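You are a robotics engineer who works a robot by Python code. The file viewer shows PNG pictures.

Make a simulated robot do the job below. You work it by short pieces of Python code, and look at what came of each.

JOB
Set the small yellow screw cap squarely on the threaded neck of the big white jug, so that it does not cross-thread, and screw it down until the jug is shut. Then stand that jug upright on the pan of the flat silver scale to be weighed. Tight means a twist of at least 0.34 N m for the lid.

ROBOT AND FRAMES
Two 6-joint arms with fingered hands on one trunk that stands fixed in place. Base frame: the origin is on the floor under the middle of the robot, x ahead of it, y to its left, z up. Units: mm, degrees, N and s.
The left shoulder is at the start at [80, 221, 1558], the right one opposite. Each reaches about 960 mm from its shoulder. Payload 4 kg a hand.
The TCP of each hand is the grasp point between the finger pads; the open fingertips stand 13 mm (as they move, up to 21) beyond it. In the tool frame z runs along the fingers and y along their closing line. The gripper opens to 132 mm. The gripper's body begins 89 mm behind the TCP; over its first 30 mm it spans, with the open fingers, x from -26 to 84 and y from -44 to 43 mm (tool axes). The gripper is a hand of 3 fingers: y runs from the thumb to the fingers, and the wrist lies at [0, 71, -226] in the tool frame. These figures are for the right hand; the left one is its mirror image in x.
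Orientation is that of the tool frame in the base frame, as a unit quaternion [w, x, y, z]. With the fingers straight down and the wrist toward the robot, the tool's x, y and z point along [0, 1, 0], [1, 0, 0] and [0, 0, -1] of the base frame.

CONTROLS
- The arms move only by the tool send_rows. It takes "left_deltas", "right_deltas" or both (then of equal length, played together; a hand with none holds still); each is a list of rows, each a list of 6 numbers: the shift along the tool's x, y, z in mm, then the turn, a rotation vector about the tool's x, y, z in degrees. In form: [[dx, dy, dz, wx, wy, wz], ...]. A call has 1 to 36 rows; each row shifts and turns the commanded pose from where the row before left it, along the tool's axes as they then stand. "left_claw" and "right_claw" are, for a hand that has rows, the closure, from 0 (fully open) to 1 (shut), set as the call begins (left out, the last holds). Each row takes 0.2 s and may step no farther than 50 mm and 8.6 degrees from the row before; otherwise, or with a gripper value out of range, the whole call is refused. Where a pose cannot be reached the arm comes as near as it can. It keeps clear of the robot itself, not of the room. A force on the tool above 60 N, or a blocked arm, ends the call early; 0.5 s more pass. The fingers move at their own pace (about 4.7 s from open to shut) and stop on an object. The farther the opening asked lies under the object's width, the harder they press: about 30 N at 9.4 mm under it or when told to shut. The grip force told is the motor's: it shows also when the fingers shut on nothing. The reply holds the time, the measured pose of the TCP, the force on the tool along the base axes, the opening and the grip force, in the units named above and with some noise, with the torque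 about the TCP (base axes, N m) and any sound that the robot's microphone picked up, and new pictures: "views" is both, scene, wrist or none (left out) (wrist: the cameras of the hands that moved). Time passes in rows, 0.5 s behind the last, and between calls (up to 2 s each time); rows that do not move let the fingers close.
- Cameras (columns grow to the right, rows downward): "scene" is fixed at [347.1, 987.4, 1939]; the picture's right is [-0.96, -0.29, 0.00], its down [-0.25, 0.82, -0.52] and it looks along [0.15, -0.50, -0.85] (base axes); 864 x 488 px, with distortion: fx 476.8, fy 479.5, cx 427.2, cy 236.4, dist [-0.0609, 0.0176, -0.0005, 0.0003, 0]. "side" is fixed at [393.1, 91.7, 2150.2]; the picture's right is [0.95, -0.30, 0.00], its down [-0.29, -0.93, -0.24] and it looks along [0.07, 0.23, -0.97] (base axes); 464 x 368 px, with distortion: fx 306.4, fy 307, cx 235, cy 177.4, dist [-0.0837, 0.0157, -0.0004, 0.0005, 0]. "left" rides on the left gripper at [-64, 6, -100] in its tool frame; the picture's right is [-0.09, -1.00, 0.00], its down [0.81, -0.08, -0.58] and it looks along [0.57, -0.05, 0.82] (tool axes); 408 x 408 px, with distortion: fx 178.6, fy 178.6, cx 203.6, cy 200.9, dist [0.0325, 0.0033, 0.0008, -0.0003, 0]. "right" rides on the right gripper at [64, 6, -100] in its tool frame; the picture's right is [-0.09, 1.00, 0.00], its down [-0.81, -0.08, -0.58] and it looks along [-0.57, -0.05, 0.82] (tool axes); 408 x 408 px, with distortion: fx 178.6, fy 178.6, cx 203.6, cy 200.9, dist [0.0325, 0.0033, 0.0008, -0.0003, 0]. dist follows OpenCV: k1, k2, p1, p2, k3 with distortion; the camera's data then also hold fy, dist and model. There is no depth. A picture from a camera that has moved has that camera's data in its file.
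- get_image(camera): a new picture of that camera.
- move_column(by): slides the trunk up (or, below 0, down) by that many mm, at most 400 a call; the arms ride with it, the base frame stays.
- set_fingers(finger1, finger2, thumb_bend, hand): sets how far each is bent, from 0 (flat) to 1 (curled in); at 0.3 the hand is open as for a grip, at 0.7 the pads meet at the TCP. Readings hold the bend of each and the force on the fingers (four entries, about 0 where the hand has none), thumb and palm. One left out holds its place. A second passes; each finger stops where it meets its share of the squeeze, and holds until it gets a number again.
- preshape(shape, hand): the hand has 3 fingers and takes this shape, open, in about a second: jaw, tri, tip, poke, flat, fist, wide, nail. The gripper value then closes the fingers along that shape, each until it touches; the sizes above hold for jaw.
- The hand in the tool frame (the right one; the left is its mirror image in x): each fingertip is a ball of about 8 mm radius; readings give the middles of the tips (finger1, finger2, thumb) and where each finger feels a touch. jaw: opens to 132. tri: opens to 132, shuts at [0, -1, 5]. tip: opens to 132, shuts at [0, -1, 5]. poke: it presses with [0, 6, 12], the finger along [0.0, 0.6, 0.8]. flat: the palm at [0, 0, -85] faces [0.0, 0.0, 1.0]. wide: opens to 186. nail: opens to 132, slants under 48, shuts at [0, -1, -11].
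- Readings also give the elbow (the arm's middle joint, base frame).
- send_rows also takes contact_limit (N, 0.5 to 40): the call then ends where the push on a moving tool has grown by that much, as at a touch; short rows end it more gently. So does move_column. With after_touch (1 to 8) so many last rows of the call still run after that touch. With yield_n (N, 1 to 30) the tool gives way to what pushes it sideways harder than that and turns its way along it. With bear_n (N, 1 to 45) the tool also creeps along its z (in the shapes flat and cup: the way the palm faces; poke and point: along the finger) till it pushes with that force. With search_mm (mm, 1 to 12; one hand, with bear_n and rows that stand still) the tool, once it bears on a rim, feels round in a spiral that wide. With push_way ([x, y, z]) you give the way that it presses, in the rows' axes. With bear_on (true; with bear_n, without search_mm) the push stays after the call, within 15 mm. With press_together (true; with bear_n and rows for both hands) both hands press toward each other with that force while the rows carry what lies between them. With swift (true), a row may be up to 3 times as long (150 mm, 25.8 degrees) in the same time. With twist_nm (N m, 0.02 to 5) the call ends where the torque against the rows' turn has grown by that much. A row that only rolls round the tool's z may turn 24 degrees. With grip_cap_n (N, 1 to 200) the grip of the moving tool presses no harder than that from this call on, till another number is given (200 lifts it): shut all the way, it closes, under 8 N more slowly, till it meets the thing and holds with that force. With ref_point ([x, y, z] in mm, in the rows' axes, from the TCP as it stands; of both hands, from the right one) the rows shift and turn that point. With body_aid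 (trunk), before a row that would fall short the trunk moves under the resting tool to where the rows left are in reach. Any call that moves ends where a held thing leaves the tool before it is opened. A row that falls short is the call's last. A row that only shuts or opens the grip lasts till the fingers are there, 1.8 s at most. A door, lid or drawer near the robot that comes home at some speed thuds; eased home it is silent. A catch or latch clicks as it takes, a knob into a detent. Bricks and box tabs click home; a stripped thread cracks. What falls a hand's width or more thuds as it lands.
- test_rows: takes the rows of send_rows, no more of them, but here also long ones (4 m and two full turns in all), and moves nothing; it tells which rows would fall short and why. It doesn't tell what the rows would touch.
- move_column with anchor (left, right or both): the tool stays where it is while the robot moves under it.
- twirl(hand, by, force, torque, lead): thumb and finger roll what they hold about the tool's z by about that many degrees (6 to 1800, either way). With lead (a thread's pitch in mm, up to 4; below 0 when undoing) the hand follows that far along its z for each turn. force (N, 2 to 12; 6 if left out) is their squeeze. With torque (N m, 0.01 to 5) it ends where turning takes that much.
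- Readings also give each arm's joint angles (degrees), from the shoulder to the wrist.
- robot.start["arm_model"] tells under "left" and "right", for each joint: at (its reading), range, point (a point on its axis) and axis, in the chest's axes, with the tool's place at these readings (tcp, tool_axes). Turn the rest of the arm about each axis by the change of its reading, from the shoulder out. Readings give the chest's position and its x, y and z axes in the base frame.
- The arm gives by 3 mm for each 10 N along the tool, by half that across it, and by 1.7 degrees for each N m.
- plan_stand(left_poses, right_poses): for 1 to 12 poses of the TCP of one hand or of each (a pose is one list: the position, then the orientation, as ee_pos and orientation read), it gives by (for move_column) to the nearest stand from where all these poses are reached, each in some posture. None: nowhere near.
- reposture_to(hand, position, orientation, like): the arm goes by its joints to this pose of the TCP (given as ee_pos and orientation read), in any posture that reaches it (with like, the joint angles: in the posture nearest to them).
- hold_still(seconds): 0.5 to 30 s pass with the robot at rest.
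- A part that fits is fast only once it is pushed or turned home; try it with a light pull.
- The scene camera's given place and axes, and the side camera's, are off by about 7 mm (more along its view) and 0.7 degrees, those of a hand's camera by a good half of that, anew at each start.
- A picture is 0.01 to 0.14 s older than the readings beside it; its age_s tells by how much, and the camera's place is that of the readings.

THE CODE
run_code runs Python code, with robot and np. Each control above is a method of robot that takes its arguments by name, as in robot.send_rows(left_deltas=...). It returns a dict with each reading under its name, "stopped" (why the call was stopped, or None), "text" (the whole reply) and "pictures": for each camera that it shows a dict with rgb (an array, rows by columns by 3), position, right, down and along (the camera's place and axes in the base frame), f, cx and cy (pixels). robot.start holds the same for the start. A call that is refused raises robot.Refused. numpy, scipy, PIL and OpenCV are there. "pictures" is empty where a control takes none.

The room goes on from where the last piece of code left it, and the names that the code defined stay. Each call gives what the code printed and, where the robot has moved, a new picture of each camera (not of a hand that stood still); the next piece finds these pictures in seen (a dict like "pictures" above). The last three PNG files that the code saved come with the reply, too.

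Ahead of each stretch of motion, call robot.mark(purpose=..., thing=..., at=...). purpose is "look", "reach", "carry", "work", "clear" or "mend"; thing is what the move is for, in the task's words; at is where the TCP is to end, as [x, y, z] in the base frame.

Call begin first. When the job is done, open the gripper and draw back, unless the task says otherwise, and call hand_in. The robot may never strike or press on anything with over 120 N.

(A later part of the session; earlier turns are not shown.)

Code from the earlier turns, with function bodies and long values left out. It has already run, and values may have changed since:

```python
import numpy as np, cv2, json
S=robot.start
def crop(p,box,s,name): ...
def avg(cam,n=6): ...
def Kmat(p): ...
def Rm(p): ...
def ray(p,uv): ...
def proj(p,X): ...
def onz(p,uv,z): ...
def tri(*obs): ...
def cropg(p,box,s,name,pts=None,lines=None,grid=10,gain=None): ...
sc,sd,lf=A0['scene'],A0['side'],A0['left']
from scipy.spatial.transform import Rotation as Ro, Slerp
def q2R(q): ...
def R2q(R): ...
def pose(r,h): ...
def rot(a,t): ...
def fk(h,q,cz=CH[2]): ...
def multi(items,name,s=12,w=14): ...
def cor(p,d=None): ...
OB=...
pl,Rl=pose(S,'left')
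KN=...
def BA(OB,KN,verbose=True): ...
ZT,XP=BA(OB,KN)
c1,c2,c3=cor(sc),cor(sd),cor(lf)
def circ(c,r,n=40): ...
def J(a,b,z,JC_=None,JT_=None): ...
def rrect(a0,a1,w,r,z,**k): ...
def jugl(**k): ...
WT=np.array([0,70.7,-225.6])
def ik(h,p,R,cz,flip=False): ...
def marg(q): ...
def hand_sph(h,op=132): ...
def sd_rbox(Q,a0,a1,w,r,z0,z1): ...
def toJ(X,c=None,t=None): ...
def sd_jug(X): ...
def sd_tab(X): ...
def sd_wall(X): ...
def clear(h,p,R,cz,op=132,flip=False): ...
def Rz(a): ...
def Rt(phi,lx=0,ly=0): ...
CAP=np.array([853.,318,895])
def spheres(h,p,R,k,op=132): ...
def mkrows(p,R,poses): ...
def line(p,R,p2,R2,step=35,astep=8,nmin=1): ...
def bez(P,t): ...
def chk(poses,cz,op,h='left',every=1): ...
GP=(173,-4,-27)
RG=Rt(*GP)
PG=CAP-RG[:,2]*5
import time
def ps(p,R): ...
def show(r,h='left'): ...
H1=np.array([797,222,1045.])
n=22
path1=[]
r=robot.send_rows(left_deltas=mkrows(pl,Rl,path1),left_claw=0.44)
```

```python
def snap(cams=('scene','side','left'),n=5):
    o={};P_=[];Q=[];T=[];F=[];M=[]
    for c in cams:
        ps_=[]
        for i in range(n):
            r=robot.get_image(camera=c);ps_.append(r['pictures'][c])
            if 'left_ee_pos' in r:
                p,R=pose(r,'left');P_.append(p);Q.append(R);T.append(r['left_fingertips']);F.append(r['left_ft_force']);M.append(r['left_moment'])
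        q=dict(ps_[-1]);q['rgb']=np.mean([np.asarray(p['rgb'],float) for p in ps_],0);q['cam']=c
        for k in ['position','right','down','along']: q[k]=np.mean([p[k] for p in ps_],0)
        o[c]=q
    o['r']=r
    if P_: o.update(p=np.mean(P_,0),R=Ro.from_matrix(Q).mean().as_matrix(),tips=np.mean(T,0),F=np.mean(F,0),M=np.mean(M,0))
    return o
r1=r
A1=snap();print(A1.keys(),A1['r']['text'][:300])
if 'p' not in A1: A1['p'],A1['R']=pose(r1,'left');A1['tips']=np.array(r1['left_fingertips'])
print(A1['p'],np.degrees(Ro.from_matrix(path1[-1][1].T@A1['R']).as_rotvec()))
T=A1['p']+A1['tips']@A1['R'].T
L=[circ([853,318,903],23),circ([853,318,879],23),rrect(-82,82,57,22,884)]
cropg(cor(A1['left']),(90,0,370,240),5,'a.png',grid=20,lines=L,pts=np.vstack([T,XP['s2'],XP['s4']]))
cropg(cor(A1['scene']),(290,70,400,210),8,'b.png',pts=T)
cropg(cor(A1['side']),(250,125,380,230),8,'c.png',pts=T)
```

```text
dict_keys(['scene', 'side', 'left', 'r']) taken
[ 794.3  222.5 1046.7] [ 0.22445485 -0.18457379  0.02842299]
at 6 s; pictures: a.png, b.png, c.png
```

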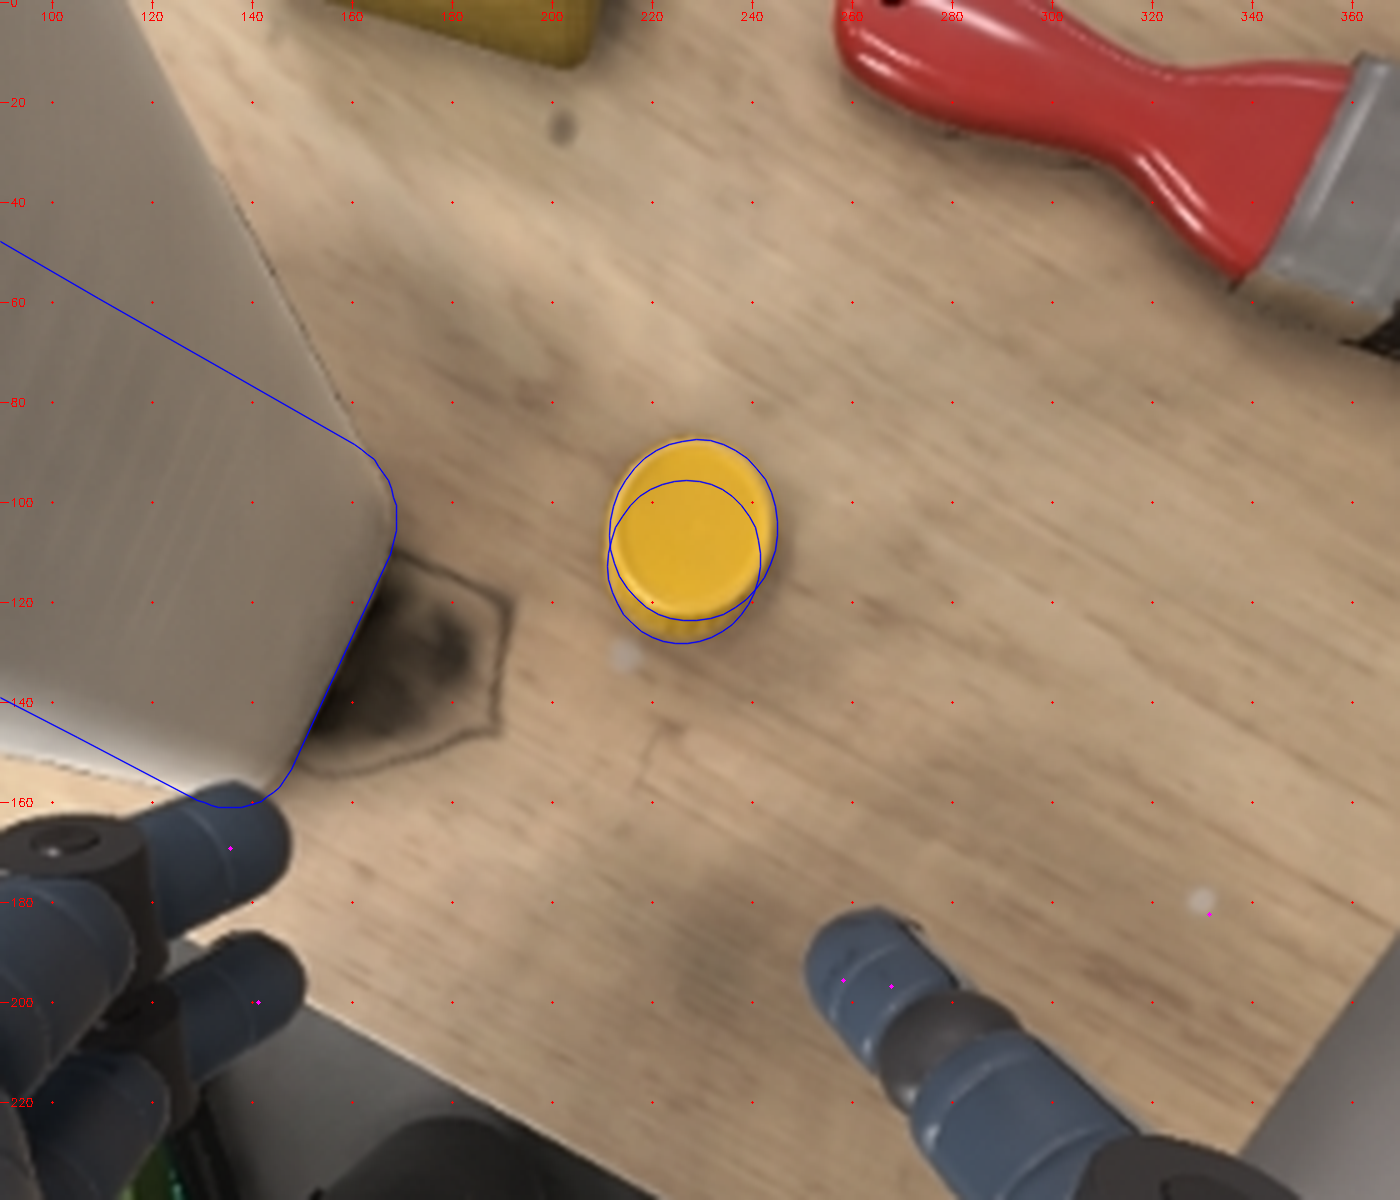

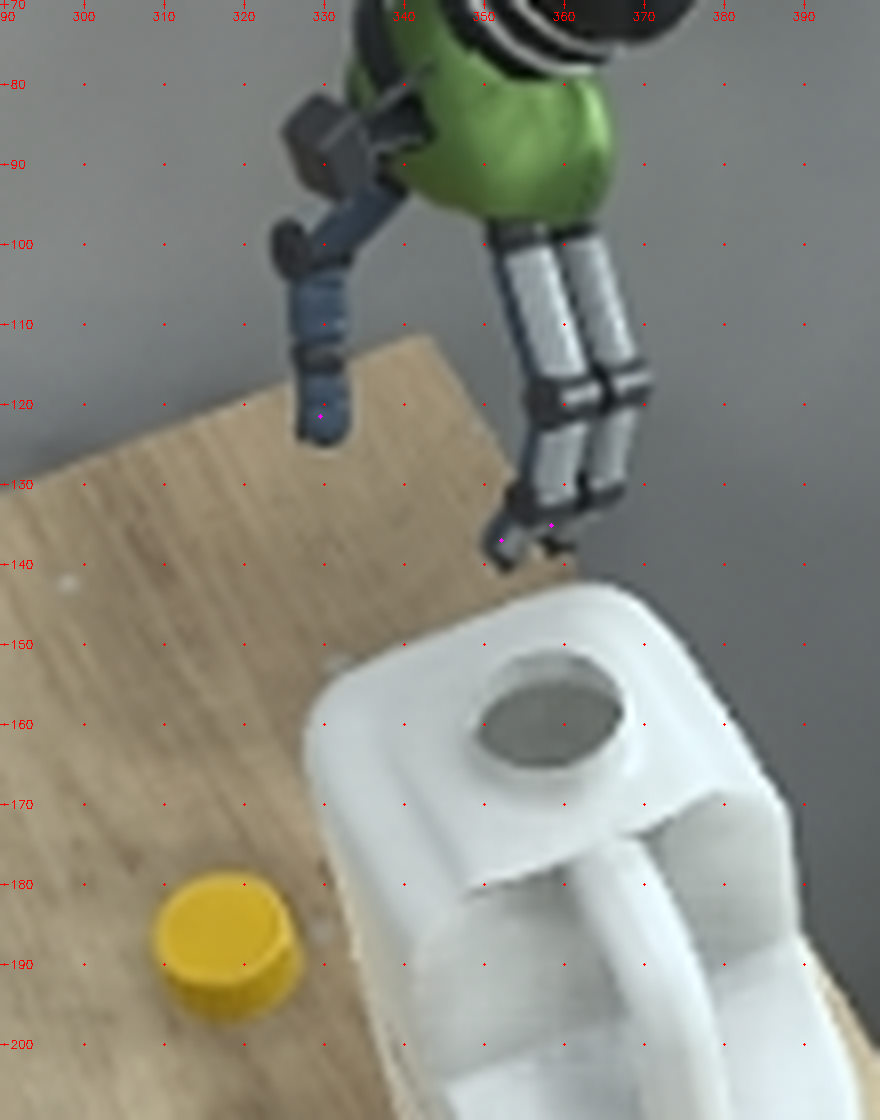

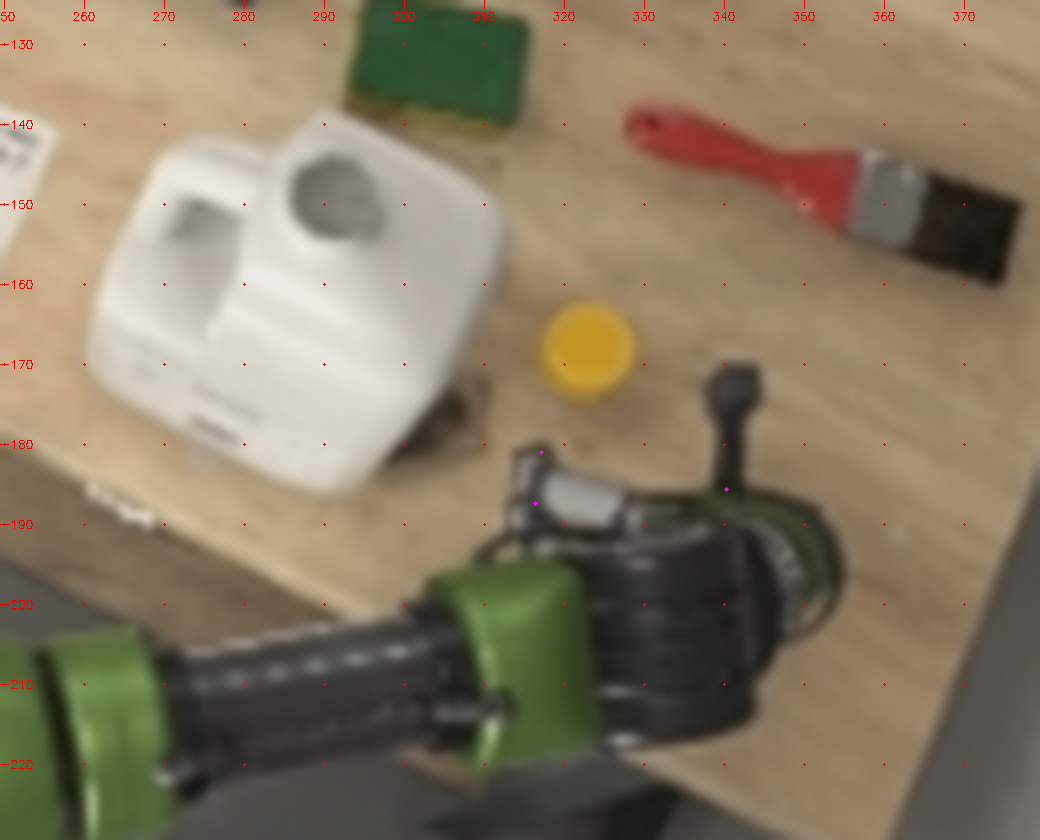

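```python
def hand_sph(h,op=132):
    sg=-1 if h=='left' else 1;y=op/2+8;o=[]
    for yy in(-18,0,18): o.append([0,yy,-113,31])
    o+=[[sg*70,6,-110,19],[sg*40,6,-115,14]]
    for x,s in[(12,1),(-12,1),(0,-1)]:
        kn=s*55
        for t in(0,.33,.66): o.append([x,s*30+(kn-s*30)*t,-90+41*t,13])
        for t in(0,.25,.5,.75,1): o.append([x,kn+(s*y-kn)*t,-49+54*t,15-7*t])
    return np.array(o,float)
chk([(PG+[0,0,z],RG) for z in(50,25,0)],1205,73)
r=robot.move_column(by=-352,anchor='left');show(r);print(r['right_ee_pos'],r['right_ft_force'])
p,R=pose(r,'left')
PH=PG+[0,0,45]
path2=[(bez([p,(848,268,1022),PH],t),Rt(160+13*t,*GP[1:])) for t in np.arange(1,7)/6]
chk(path2,r['chest position'][2],73)
print(robot.test_rows(left_deltas=mkrows(p,R,path2+[(PG,RG)]))['text'])
```

```text
0 [853. 316. 949.] ([-0.0, 68.0, 0.0, 36.0, -18.0, -65.0, 164.0], 'D', 706, 'jug', 29, 'tab', 55, 'wall', 228)
1 [853. 316. 924.] ([-0.0, 67.0, 0.0, 34.0, -18.0, -62.0, 165.0], 'D', 708, 'jug', 29, 'tab', 30, 'wall', 228)
2 [853. 316. 899.] ([-0.0, 67.0, 0.0, 31.0, -19.0, -59.0, 166.0], 'D', 711, 'jug', 27, 'tab', 5, 'wall', 228)
{'t': 11.6, 'stopped': None, 'left_ee_pos': [795.7, 222.1, 1047.3], 'left_ft_force': [-0.2, -0.6, -0.4], 'left_moment': [0.0, 0.02, 0.03], 'left_opening': 73.4, 'left_finger_force': 0.1, 'left_finger forces': [0.0, 0.0, 0.0, 0.0, 0.0, 0.1], 'left_fingertips': [[-11.9, 44.4, 5.4], [12.7, 43.6, 6.2], [0.0, -45.9, 3.8]], 'left_joint angles': [-6.9, 60.6, 0.0, 71.2, -11.8, -89.3, 151.6], 'chest position': [4.8, 0.1, 1206.0]}
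  extra {}
[600.9, -222.0, 591.9] [-0.6, 0.4, -0.5]
0 [ 812.  237. 1037.] ([-6.0, 63.0, 0.0, 63.0, -12.0, -85.0, 153.0], 'D', 650, 'jug', 46, 'tab', 143, 'wall', 207)
1 [ 825.  253. 1025.] ([-4.0, 64.0, 0.0, 58.0, -13.0, -81.0, 155.0], 'D', 665, 'jug', 46, 'tab', 130, 'wall', 207)
2 [ 836.  268. 1009.] ([-3.0, 66.0, 0.0, 52.0, -14.0, -77.0, 157.0], 'D', 678, 'jug', 45, 'tab', 114, 'wall', 209)
3 [844. 284. 990.] ([-2.0, 67.0, 0.0, 46.0, -15.0, -73.0, 159.0], 'D', 689, 'jug', 42, 'tab', 96, 'wall', 214)
4 [850. 300. 969.] ([-1.0, 67.0, 0.0, 41.0, -16.0, -68.0, 162.0], 'D', 698, 'jug', 36, 'tab', 74, 'wall', 220)
5 [853. 316. 944.] ([-0.0, 68.0, 0.0, 35.0, -18.0, -64.0, 164.0], 'D', 706, 'jug', 29, 'tab', 50, 'wall', 228)
every row is in reach
left fingertips at the last pose, as now bent (base frame): [[810.0, 334.0, 901.0], [806.0, 313.0, 890.0], [897.0, 312.0, 890.0]]
at 12 s; pictures: scene, right, side
```

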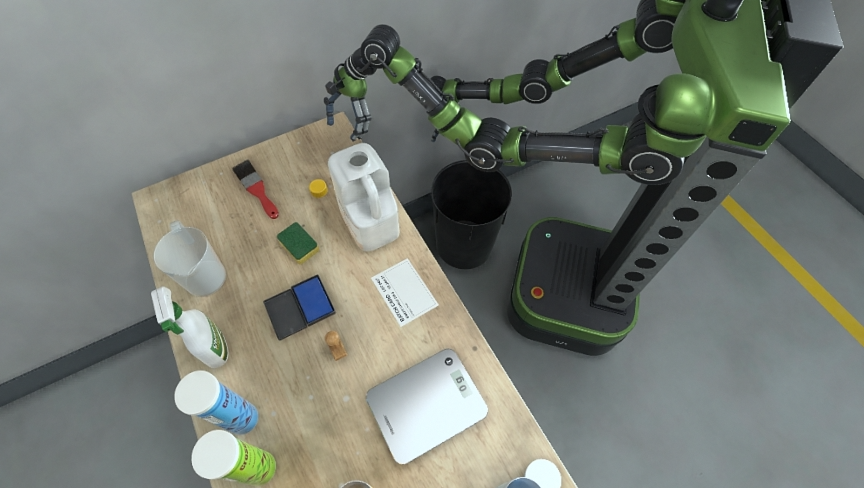

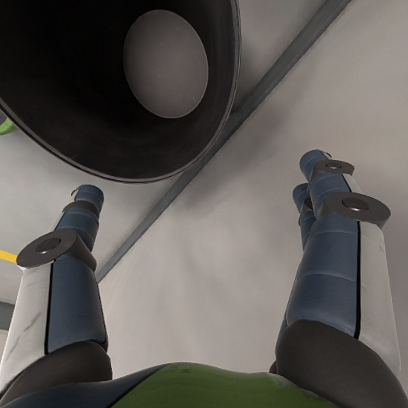

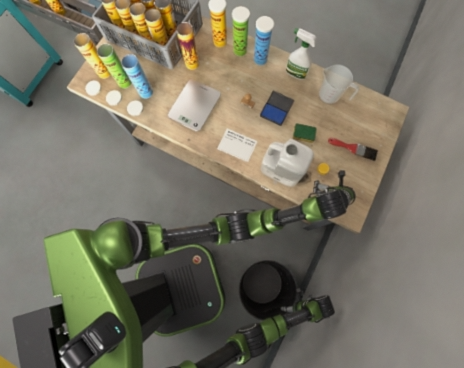

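```python
r=robot.send_rows(left_deltas=mkrows(p,R,path2),left_claw=0.5);show(r)
A2=snap()
# tool pose from the averaged camera pose (less noise than one reading)
def tool_from_cam(A):
    c=A['left'];Rc=Rm(c).T;U,_,Vt=np.linalg.svd(Rc@RCT.T);R=U@Vt;return c['position']-R@PCT,R
RCT=np.mean([Rl.T@Rm(lf).T,A1['R'].T@Rm(A1['left']).T,pose(r,'left')[1].T@Rm(A2['left']).T],0)
PCT=np.array([Rl.T@(lf['position']-pl),A1['R'].T@(A1['left']['position']-A1['p']),pose(r,'left')[1].T@(A2['left']['position']-pose(r,'left')[0])]);print(PCT,RCT.T);PCT=np.array([-64,6,-100.])
A2['p'],A2['R']=tool_from_cam(A2);A2['tips']=np.array(r['left_fingertips']);print(A2['p'],PH,np.degrees(Ro.from_matrix(RG.T@A2['R']).as_rotvec()))
T=A2['p']+A2['tips']@A2['R'].T
cropg(cor(A2['left']),(60,20,340,300),4,'a.png',grid=20,lines=L,pts=T)
cropg(cor(A2['scene']),(280,70,460,230),6,'b.png',pts=T)
cropg(cor(A2['side']),(250,125,380,230),8,'c.png',pts=T)
```

```text
{'t': 13.3, 'stopped': None, 'left_ee_pos': [851.8, 317.0, 943.1], 'left_ft_force': [-0.1, -0.2, -0.5], 'left_moment': [-0.03, 0.01, 0.01], 'left_opening': 65.2, 'left_finger_force': 0.1, 'left_finger forces': [0.0, 0.0, 0.0, 0.0, 0.0, 0.1], 'left_fingertips': [[-13.0, 41.0, 5.3], [11.4, 40.8, 5.6], [-0.1, -42.2, 3.6]], 'left_joint angles': [0.1, 67.3, 0.0, 38.6, -17.4, -65.9, 163.5], 'chest position': [4.9, 0.4, 1206.1]}
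  extra {"left joints allow a turn about the tool's z of": [30.0, 0.0]}
[[-64.3          7.1        -99.1       ]
 [-64.15982757   6.73475204 -98.02820839]
 [-65.30477997   6.92742113 -99.4980731 ]] [[-9.25512095e-02 -9.95740692e-01  7.30175676e-04]
 [ 8.13618757e-01 -7.60291785e-02 -5.76383597e-01]
 [ 5.73963515e-01 -5.27634519e-02  8.17170894e-01]]
[850.82575777 318.4904632  943.32301916] [853.03181333 315.70909437 944.44418039] [-0.36016713 -0.02782982  0.09048419]
at 13 s; pictures: scene, left, side, a.png, b.png, c.png
```

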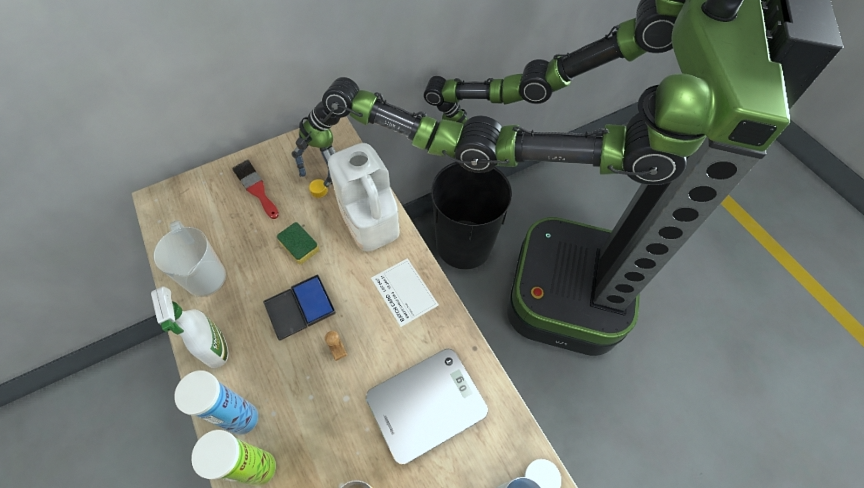

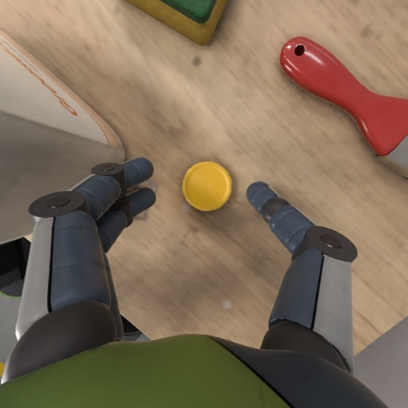

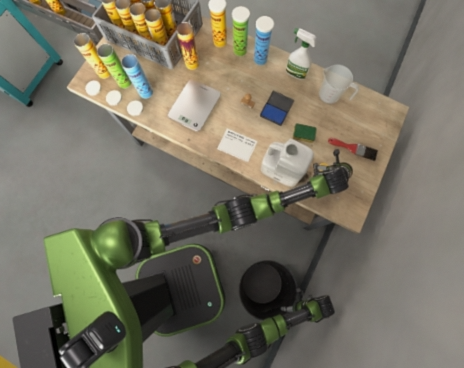

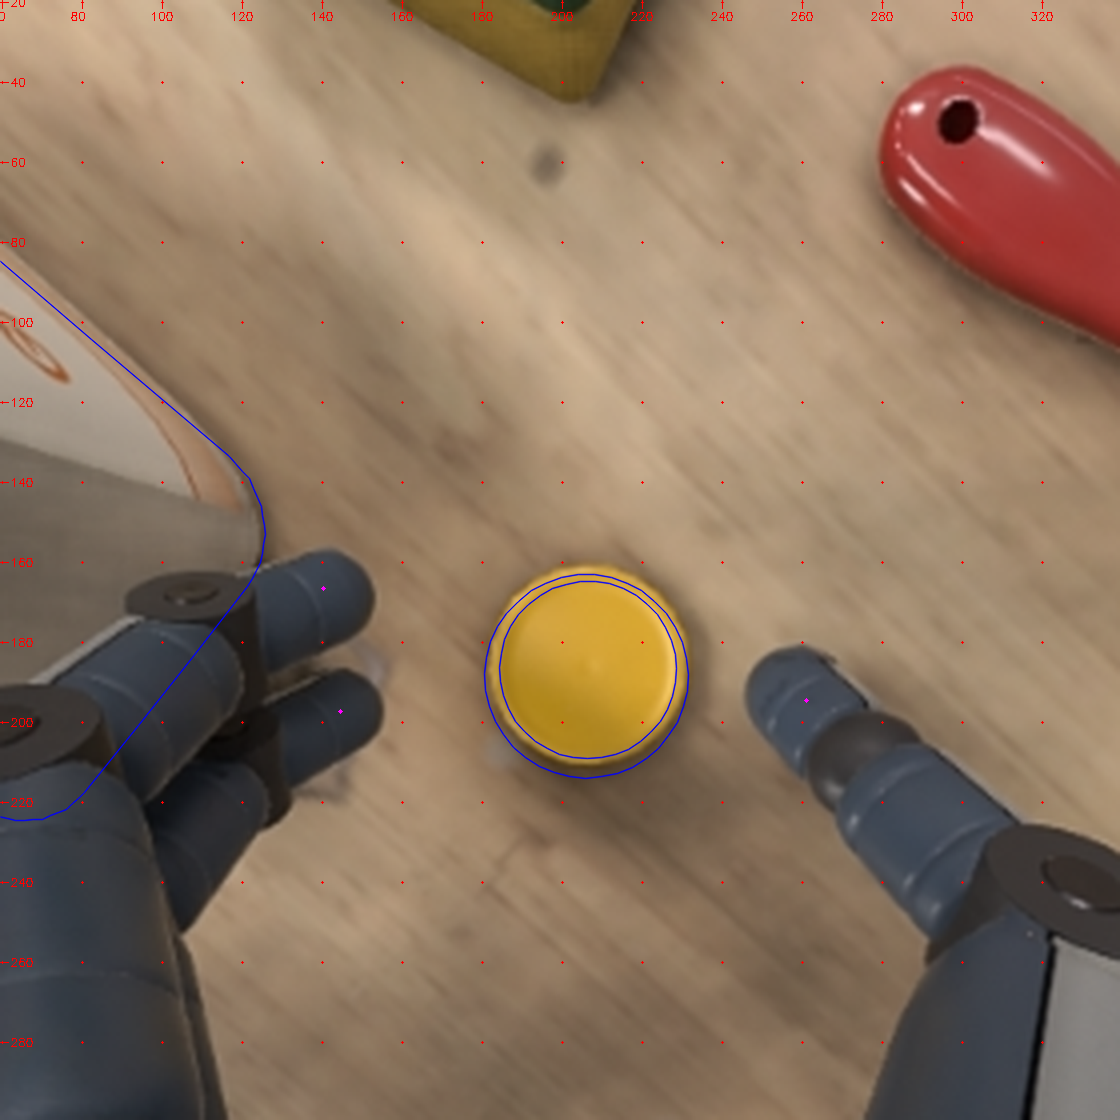

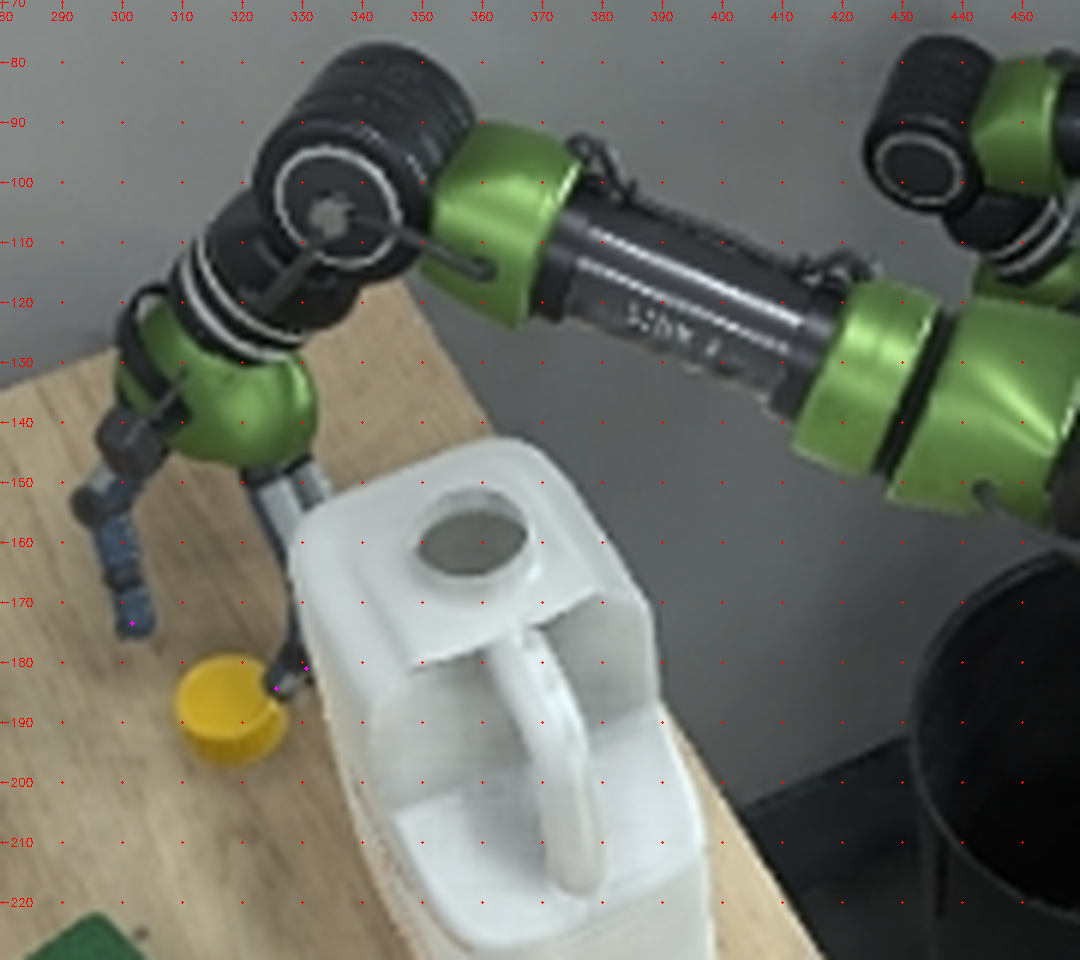

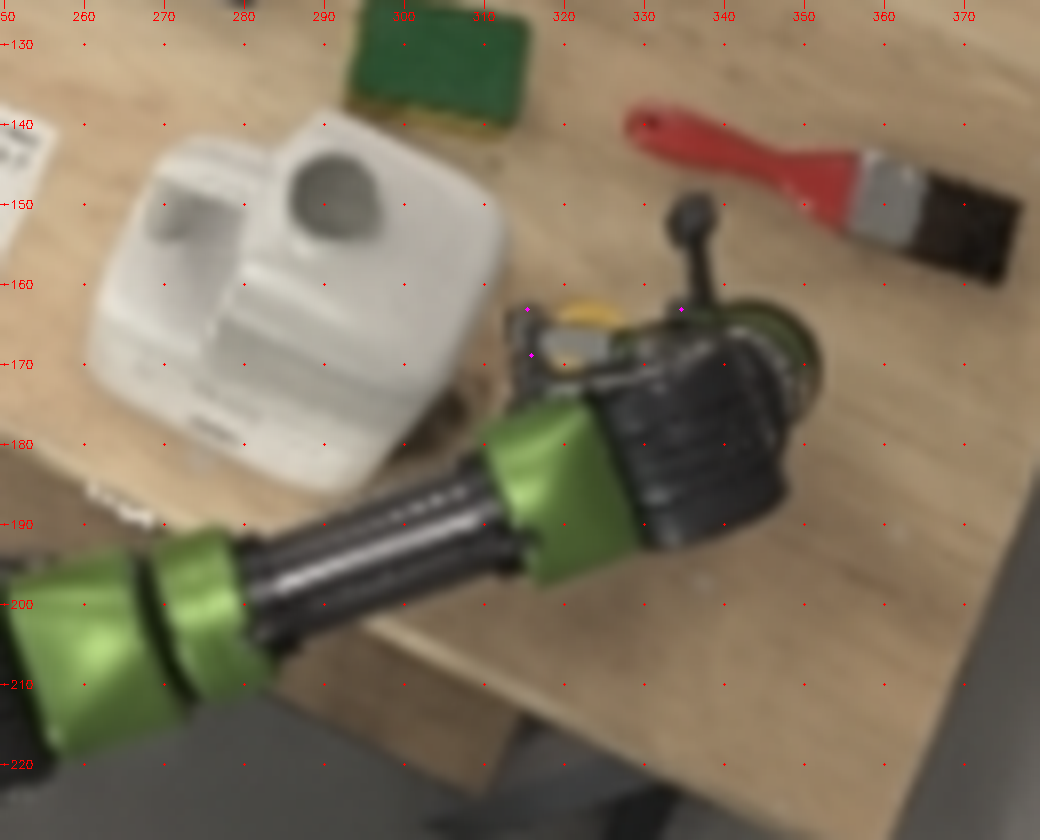

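```python
PCT=np.array([-64.4,6.5,-99.5]);A1['p'],A1['R']=tool_from_cam(A1);A2['p'],A2['R']=tool_from_cam(A2)
l1,l2=A1['left'],A2['left']
def blob(p,uv,w,sign):
    g=p['rgb'].mean(2);u,v=int(round(uv[0])),int(round(uv[1]));a=g[v-w:v+w+1,u-w:u+w+1]*sign
    b=np.median(np.r_[a[0],a[-1],a[:,0],a[:,-1]]);a=np.clip(a-b-.4*(a.max()-b),0,None);yy,xx=np.mgrid[-w:w+1,-w:w+1]
    return (u+(a*xx).sum()/a.sum(),v+(a*yy).sum()/a.sum())
OB['d1']=('tab',[(sc,blob(sc,(303,225),3,-1),.4),(A1['side'],(311.3,144.8),.6),(l1,blob(l1,(202,25),6,-1),.6),(l2,blob(l2,(196,60),8,-1),.7)])
OB['s4'][1].append((l2,blob(l2,(227,305),8,1),.7));OB['s2'][1].append((l1,blob(l1,(330,180),5,1),.6))
OB['w1']=('tab',[(sc,(329.7,185.7),.6),(l1,(214.7,130.8),.6),(l2,(185.5,206.5),1.2)])
OB['cap']=('free',[(sc,(317.3,185.6),.4),(sd,(323.3,167.7),.4),(l1,(228,105),.6),(l2,(206.3,186.1),.7)])
print([np.round(o[1],1) for o in OB['d1'][1]],OB['s4'][1][-1][1])
W_=lambda A,v:A['p']+A['R']@np.array(v,float)
KN+=[(W_(A1,[0,-45.7,4]),A1['scene'],(329.8,121.7),.6),(W_(A2,[0,-41.8,4]),A2['scene'],(302.2,173),.6),(W_(A1,[-12,44.4,5]),A1['scene'],(352.9,137),.8),(W_(A2,[-12,40.6,5]),A2['scene'],(326.5,183.3),.8),
(W_(A2,[-12,40.6,5]),l2,(141,168.7),1.5),(W_(A2,[12,40.6,5]),l2,(145,196.7),1.5),(W_(A2,[0,-41.8,4]),l2,(257.3,193),2.5)]
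ZT,XP=BA(OB,KN)
c1,c2=cor(sc),cor(sd)
print('neck',tri((c1,(358.1,158.2)),(c2,(291.6,149.0))),A2['p'])
e=[onz(cor(l2),uv,XP['cap'][2]-1) for uv in[(181,186),(231.5,186),(206,160.5),(206,211.5)]];print(np.linalg.norm(e[0]-e[1]),np.linalg.norm(e[2]-e[3]),np.mean(e,0))
```

```text
[array([300.9, 227. ]), array([311.3, 144.8]), array([202. ,  25.1]), array([196.3,  60.8])] (np.float64(226.58890080951917), np.float64(304.9285574953672))
cost 21.81005648603014 78 table 879.2 1.0
scene [-0.07  0.68  3.61 -0.09  0.24 -0.12]
side [ 0.29 -2.51 -0.61  0.18 -0.29 -0.07]
left [ 2.89  1.57 -5.5   0.16 -0.09  0.21]
right [ 0.75 -0.32  0.95  0.01  0.11  0.08]
estop [153.6 131.8 260.8] [2.5 1.9 5.4]
led [ 155.1 -133.2  265.8] [2.6 2.8 6.1]
ca [556.4 447.7 879.4] [0.9 1.1 1. ]
cb [445.4 546.2 879.3] [1.1 1.3 1. ]
cc [515.5 625.8 879.2] [1.1 1.4 1. ]
cd [626.5 526.4 879.3] [1.1 1.3 1. ]
s1 [338.  625.4 879.2] [1.5 1.6 1. ]
s2 [983.5 175.8 879.3] [1.1 1.  1. ]
s3 [638.8 327.3 879.2] [0.9 1.3 1. ]
t2 [1360.1  475.8  879.2] [2.9 2.5 1. ]
t1 [902.8  14.1 879.2] [2.3 2.5 1. ]
s4 [871.6 183.6 879.2] [0.9 0.9 1. ]
d1 [849.9 438.2 878.9] [0.7 0.9 1. ]
w1 [830.7 297.3 879.3] [0.8 0.8 1. ]
cap [854.3 319.9 901.9] [0.7 0.6 1.5]
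neck (array([ 684.9,  374.5, 1134. ]), [0.9, 0.9]) [851.27030498 317.8487029  943.54778904]
46.879602549105094 47.24967847966606 [854.2734744  319.94351969 900.93172952]
at 13 s; pictures: none, as the robot has not moved
```

```python
CAPXY=XP['cap'][:2]
off=RG@[0,0.3,4.5];PG=np.array([CAPXY[0]-off[0],CAPXY[1]-off[1],898.0])
print(PG,(PG+np.array([[-12,29.5,5.3],[12,29.5,5.3],[0,-31,3.8]])@RG.T).round(1))
p,R=A2['p'],A2['R']
r=robot.send_rows(left_deltas=mkrows(p,R,line(p,R,PG,RG,10)),left_claw=0.55,contact_limit=4);show(r)
p,R=pose(r,'left')
if r['stopped'] is None and np.linalg.norm(p-PG)<2.5:
    r=robot.send_rows(left_deltas=[[0]*6]*2,left_claw=1.0,grip_cap_n=18);show(r)
A3=snap();A3['p'],A3['R']=tool_from_cam(A3);A3['tips']=np.array(r['left_fingertips']);print(A3['p']);print(r['text'])
L=[circ([*CAPXY,902.5],23.3),circ([*CAPXY,879.2],23.3)]
T=A3['p']+A3['tips']@A3['R'].T
cropg(cor(A3['left']),(120,110,290,260),6,'a.png',grid=20,lines=L,pts=T)
cropg(cor(A3['scene']),(290,160,350,210),14,'b.png',pts=T)
```

```text
[854.67382992 317.81946559 898.        ] [[827.1 334.4 900.8]
 [823.8 313.3 889.9]
 [885.3 315.8 892.5]]
{'t': 15.7, 'stopped': None, 'left_ee_pos': [857.3, 316.4, 897.4], 'left_ft_force': [0.2, 0.2, 2.8], 'left_moment': [0.01, 0.01, 0.02], 'left_opening': 59.0, 'left_finger_force': 0.1, 'left_finger forces': [0.1, 1.5, 0.0, 0.0, 0.7, 0.0], 'left_fingertips': [[-11.8, 37.3, 5.7], [11.8, 37.1, 4.7], [0.4, -38.8, 4.0]], 'left_joint angles': [0.1, 66.4, 0.0, 32.6, -18.3, -58.8, 166.1], 'chest position': [4.6, 0.4, 1206.1]}
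  extra {'left_touch': [None, [15.5, 38.6, 13.7], [5.0, -40.9, 13.6]], "left joints allow a turn about the tool's z of": [20.0, 0.0]}
[856.31688742 315.84962978 896.94889812]
t: 15.7
left_ee_pos: [857.3, 316.4, 897.4]
left_orientation: [0.152, -0.639, 0.733, 0.177]
left_ft_force: [0.2, 0.2, 2.8]
left_moment: [0.01, 0.01, 0.02]
left_opening: 59.0
left_finger_force: 0.1
left_shape: jaw
left_bend: [0.52, 0.52, 0.52]
left_finger forces: [0.1, 1.5, 0.0, 0.0, 0.7, 0.0]
left_fingertips: [[-11.8, 37.3, 5.7], [11.8, 37.1, 4.7], [0.4, -38.8, 4.0]]
left_touch: [-, [15.5, 38.6, 13.7], [5.0, -40.9, 13.6]]
left_joint angles: [0.1, 66.4, 0.0, 32.6, -18.3, -58.8, 166.1]
left_elbow: [439.0, 221.2, 1087.9]
right_ee_pos: [600.6, -221.9, 591.6]
right_orientation: [0.0, 0.707, 0.708, -0.001]
right_ft_force: [-0.1, 0.5, 0.3]
right_moment: [0.01, 0.01, -0.01]
right_opening: 132.0
right_finger_force: 0.0
right_shape: jaw
right_bend: [0.3, 0.3, 0.3]
right_finger forces: [0.0, 0.0, 0.0, 0.0, 0.0, 0.0]
right_fingertips: [[13.0, 74.4, 5.2], [-12.9, 73.8, 4.7], [-0.1, -74.8, 4.1]]
right_joint angles: [0.0, 39.1, 0.0, 36.8, 0.0, -115.7, 0.0]
right_elbow: [347.6, -221.2, 938.3]
left joints allow a turn about the tool's z of: [20.0, 0.0]
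trunk travel left (down, up): [-459.0, 381.0]
chest position: [4.6, 0.4, 1206.1]
chest axes: [[1.0, 0.0, -0.0038], [0.0, 1.0, 0.0], [0.0038, 0.0, 1.0]]
at 16 s; pictures: scene, left, side, a.png, b.png
```

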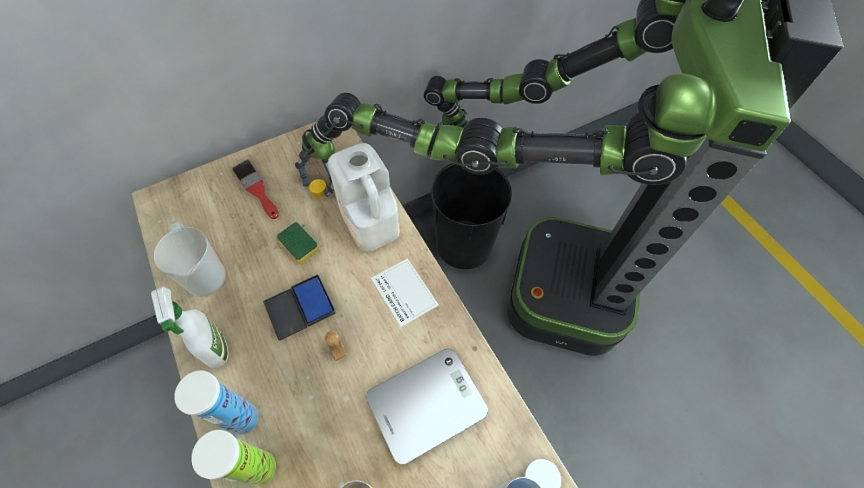

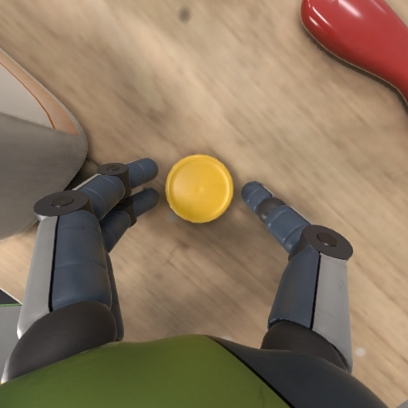

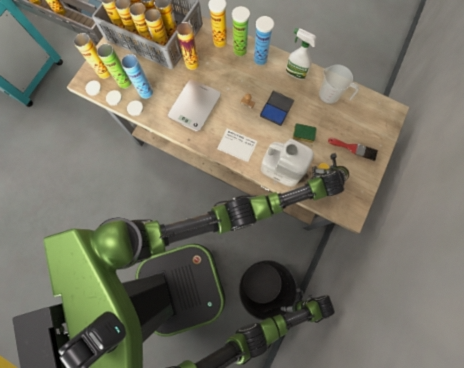

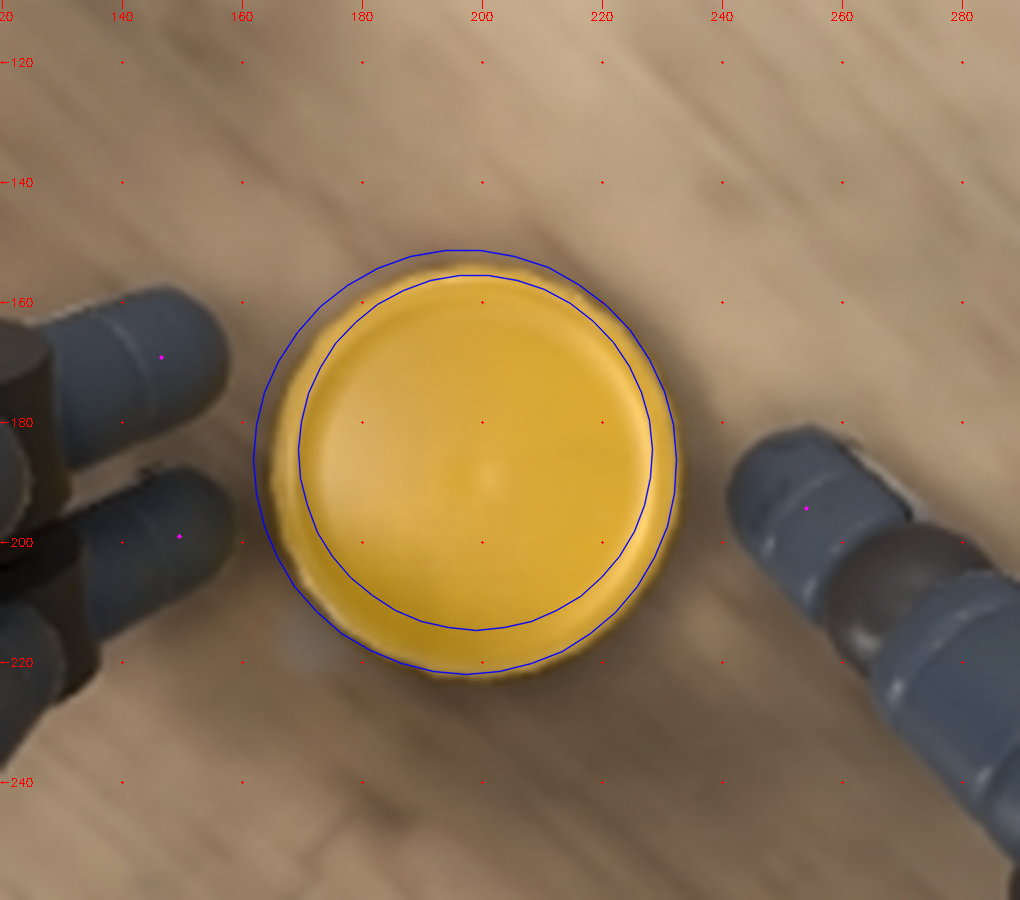

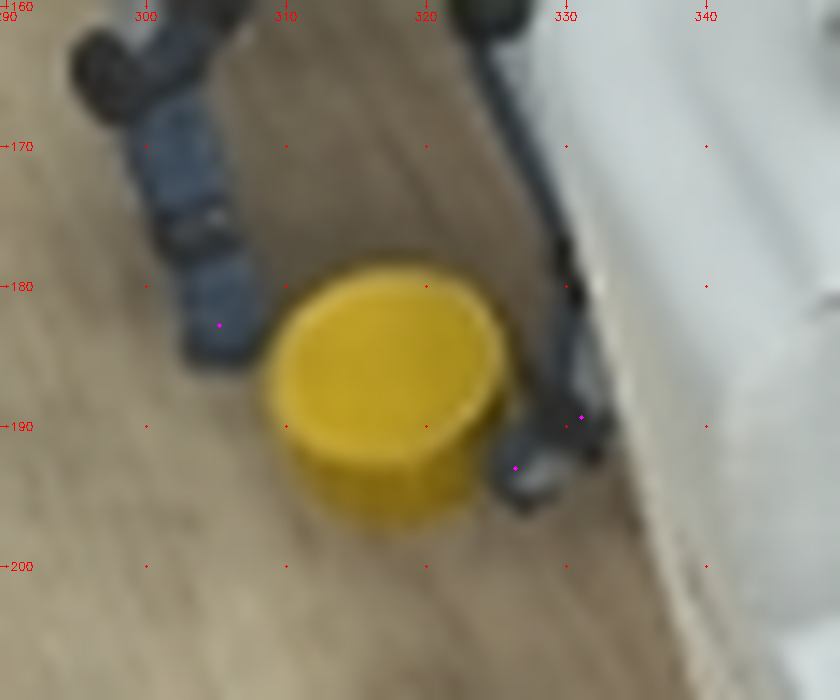

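```python
R=A3['R']
r=robot.send_rows(left_deltas=[[*(R.T@[0,0.5,1.2]),0,0,0],[0]*6,[0]*6,[0]*6],left_claw=1.0,grip_cap_n=18);show(r)
A4=snap();A4['p'],A4['R']=tool_from_cam(A4);A4['tips']=np.array(r['left_fingertips']);print(A4['p']);r4=r
T=A4['p']+A4['tips']@A4['R'].T
cropg(cor(A4['left']),(120,110,290,260),6,'a.png',grid=20,lines=L,pts=T)
cropg(cor(A4['scene']),(290,160,350,210),14,'b.png',pts=T)
```

```text
{'t': 17.0, 'stopped': None, 'left_ee_pos': [856.3, 315.8, 898.4], 'left_ft_force': [-1.0, 0.7, 0.7], 'left_moment': [0.0, 0.04, -0.02], 'left_opening': 41.2, 'left_finger_force': 17.7, 'left_finger forces': [5.0, 5.4, 0.0, 0.0, 9.5, 0.1], 'left_fingertips': [[-12.5, 29.4, 4.8], [12.1, 28.7, 5.2], [-0.4, -28.3, 3.6]], 'left_joint angles': [0.1, 66.7, 0.0, 32.0, -18.3, -58.7, 166.1], 'chest position': [4.8, 0.5, 1206.1]}
  extra {'left_mean force': [-0.56, 0.09, 1.42], 'left_touch': [[-9.3, 23.6, 3.4], [9.7, 25.3, 6.5], [-0.5, -21.5, 3.6]], 'right_mean force': [0.05, 0.1, -0.03], "left joints allow a turn about the tool's z of": [20.0, 0.0]}
[855.62988694 315.69905126 897.78373451]
at 17 s; pictures: scene, left, side, a.png, b.png
```

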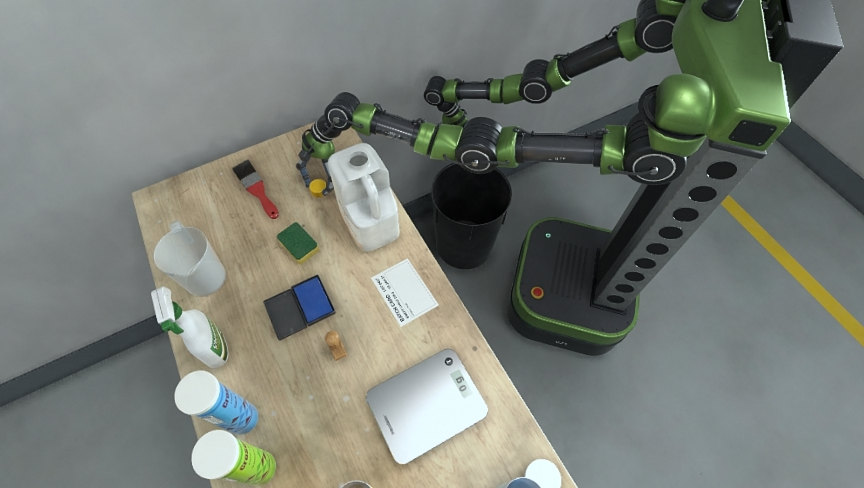

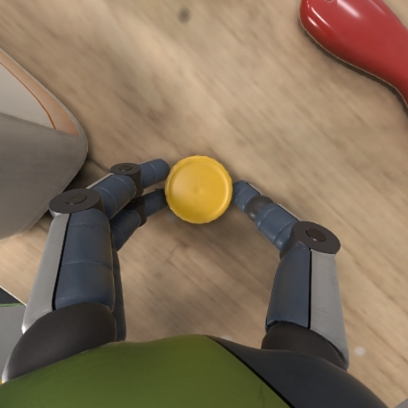

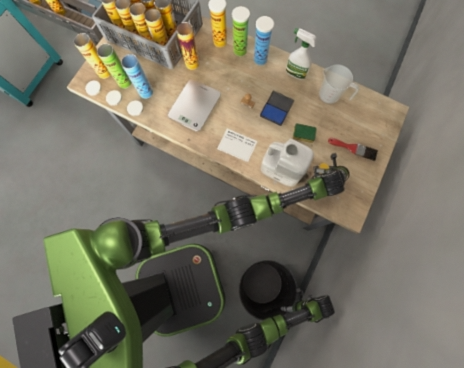

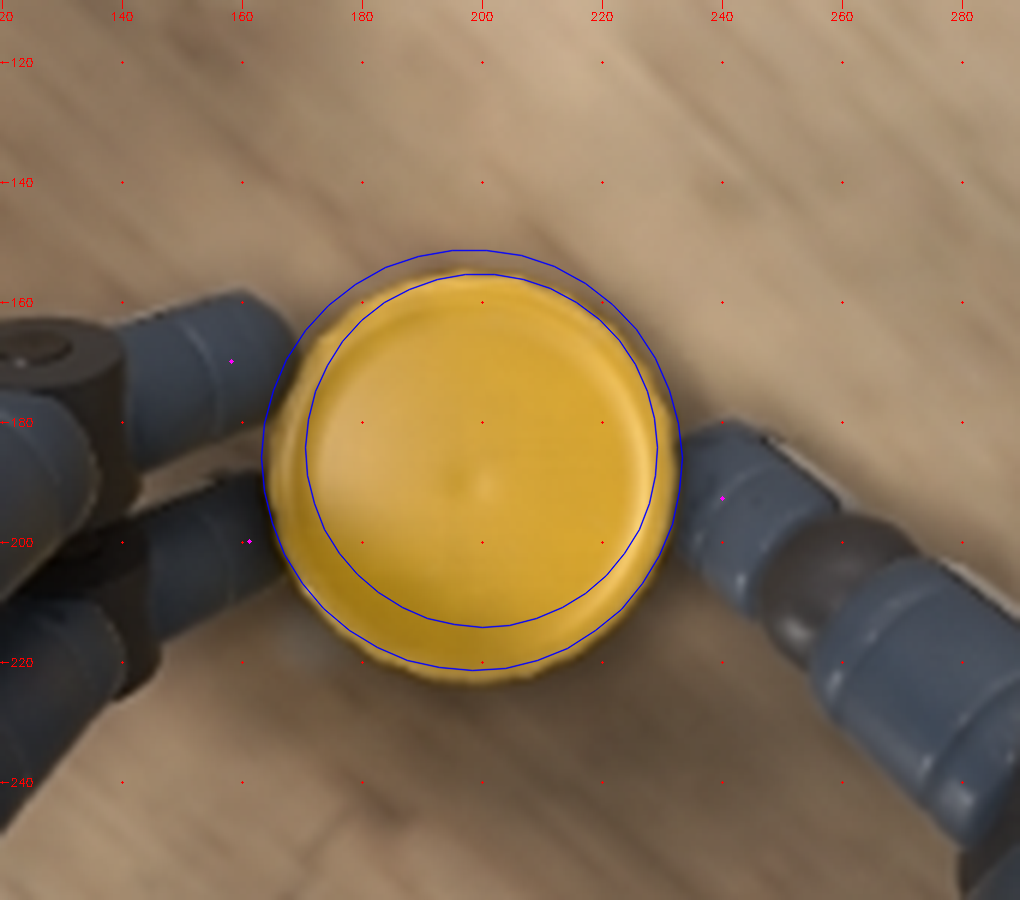

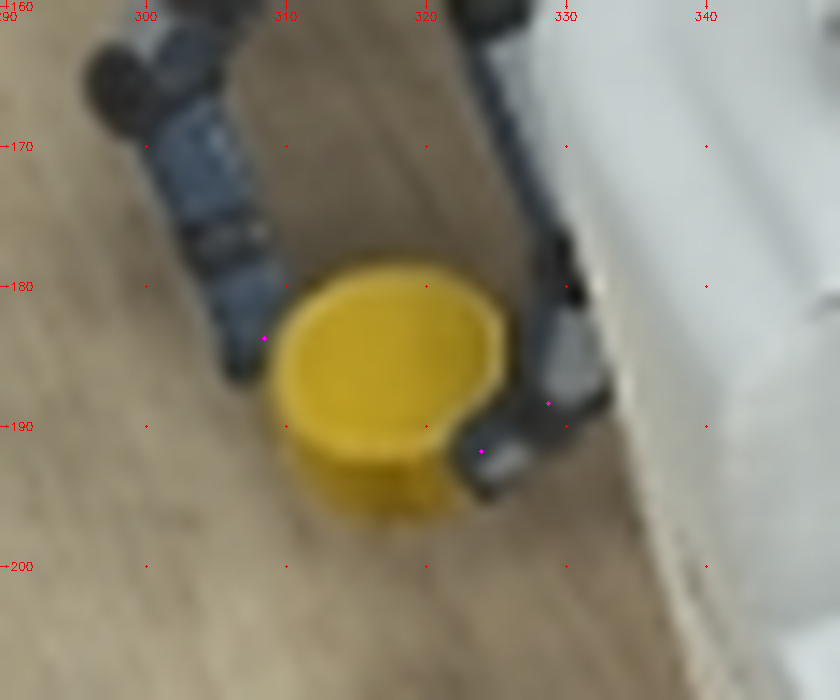

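```python
robot.mark(purpose='carry',thing='small yellow screw cap',at=[685,372,1146])
r=robot.move_column(by=290);show(r)
if 38<r['left_opening']<45 and r['stopped'] is None:
    r=robot.move_column(by=86,anchor='left');show(r)
A5=snap();A5['p'],A5['R']=tool_from_cam(A5);A5['tips']=np.array(r['left_fingertips']);print(A5['p']);r5=r
cropg(cor(A5['left']),(120,110,290,260),6,'a.png',grid=20)
uv=proj(c1,A5['p'])[0].astype(int);cropg(cor(A5['scene']),(uv[0]-30,uv[1]-25,uv[0]+30,uv[1]+25),14,'b.png')
```

```text
{'t': 20.9, 'stopped': None, 'left_ee_pos': [856.9, 316.6, 1187.2], 'left_ft_force': [0.8, 0.2, -1.1], 'left_moment': [-0.01, -0.01, 0.04], 'left_opening': 41.1, 'left_finger_force': 17.6, 'left_finger forces': [9.5, 8.2, 0.0, 0.0, 17.3, 0.1], 'left_fingertips': [[-12.5, 29.4, 4.8], [12.1, 28.7, 5.2], [-0.5, -26.5, 3.0]], 'left_joint angles': [0.1, 66.4, 0.0, 32.6, -18.3, -58.9, 166.0], 'chest position': [6.1, -0.0, 1495.5]}
  extra {'left_touch': [[-8.4, 24.1, 4.5], [8.7, 23.8, 6.7], [-0.1, -20.2, 3.6]]}
{'t': 22.9, 'stopped': None, 'left_ee_pos': [859.3, 315.7, 1187.9], 'left_ft_force': [0.2, 0.2, -0.5], 'left_moment': [0.02, 0.01, 0.02], 'left_opening': 41.1, 'left_finger_force': 17.9, 'left_finger forces': [9.5, 8.3, 0.0, 0.0, 17.3, 0.0], 'left_fingertips': [[-12.5, 29.4, 4.8], [12.1, 28.7, 5.2], [-0.5, -26.5, 3.0]], 'left_joint angles': [0.1, 72.0, 0.0, 12.5, -22.3, -45.4, 172.5], 'chest position': [5.2, -0.8, 1547.9]}
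  extra {'left_touch': [[-8.5, 23.3, 4.0], [9.2, 23.3, 5.9], [0.4, -20.9, 3.0]], 'left hand out of reach, approached as far as the arm can': 'row 1'}
[ 858.0661625   315.83966141 1187.66279402]
at 23 s; pictures: scene, right, left, side, a.png, b.png
```

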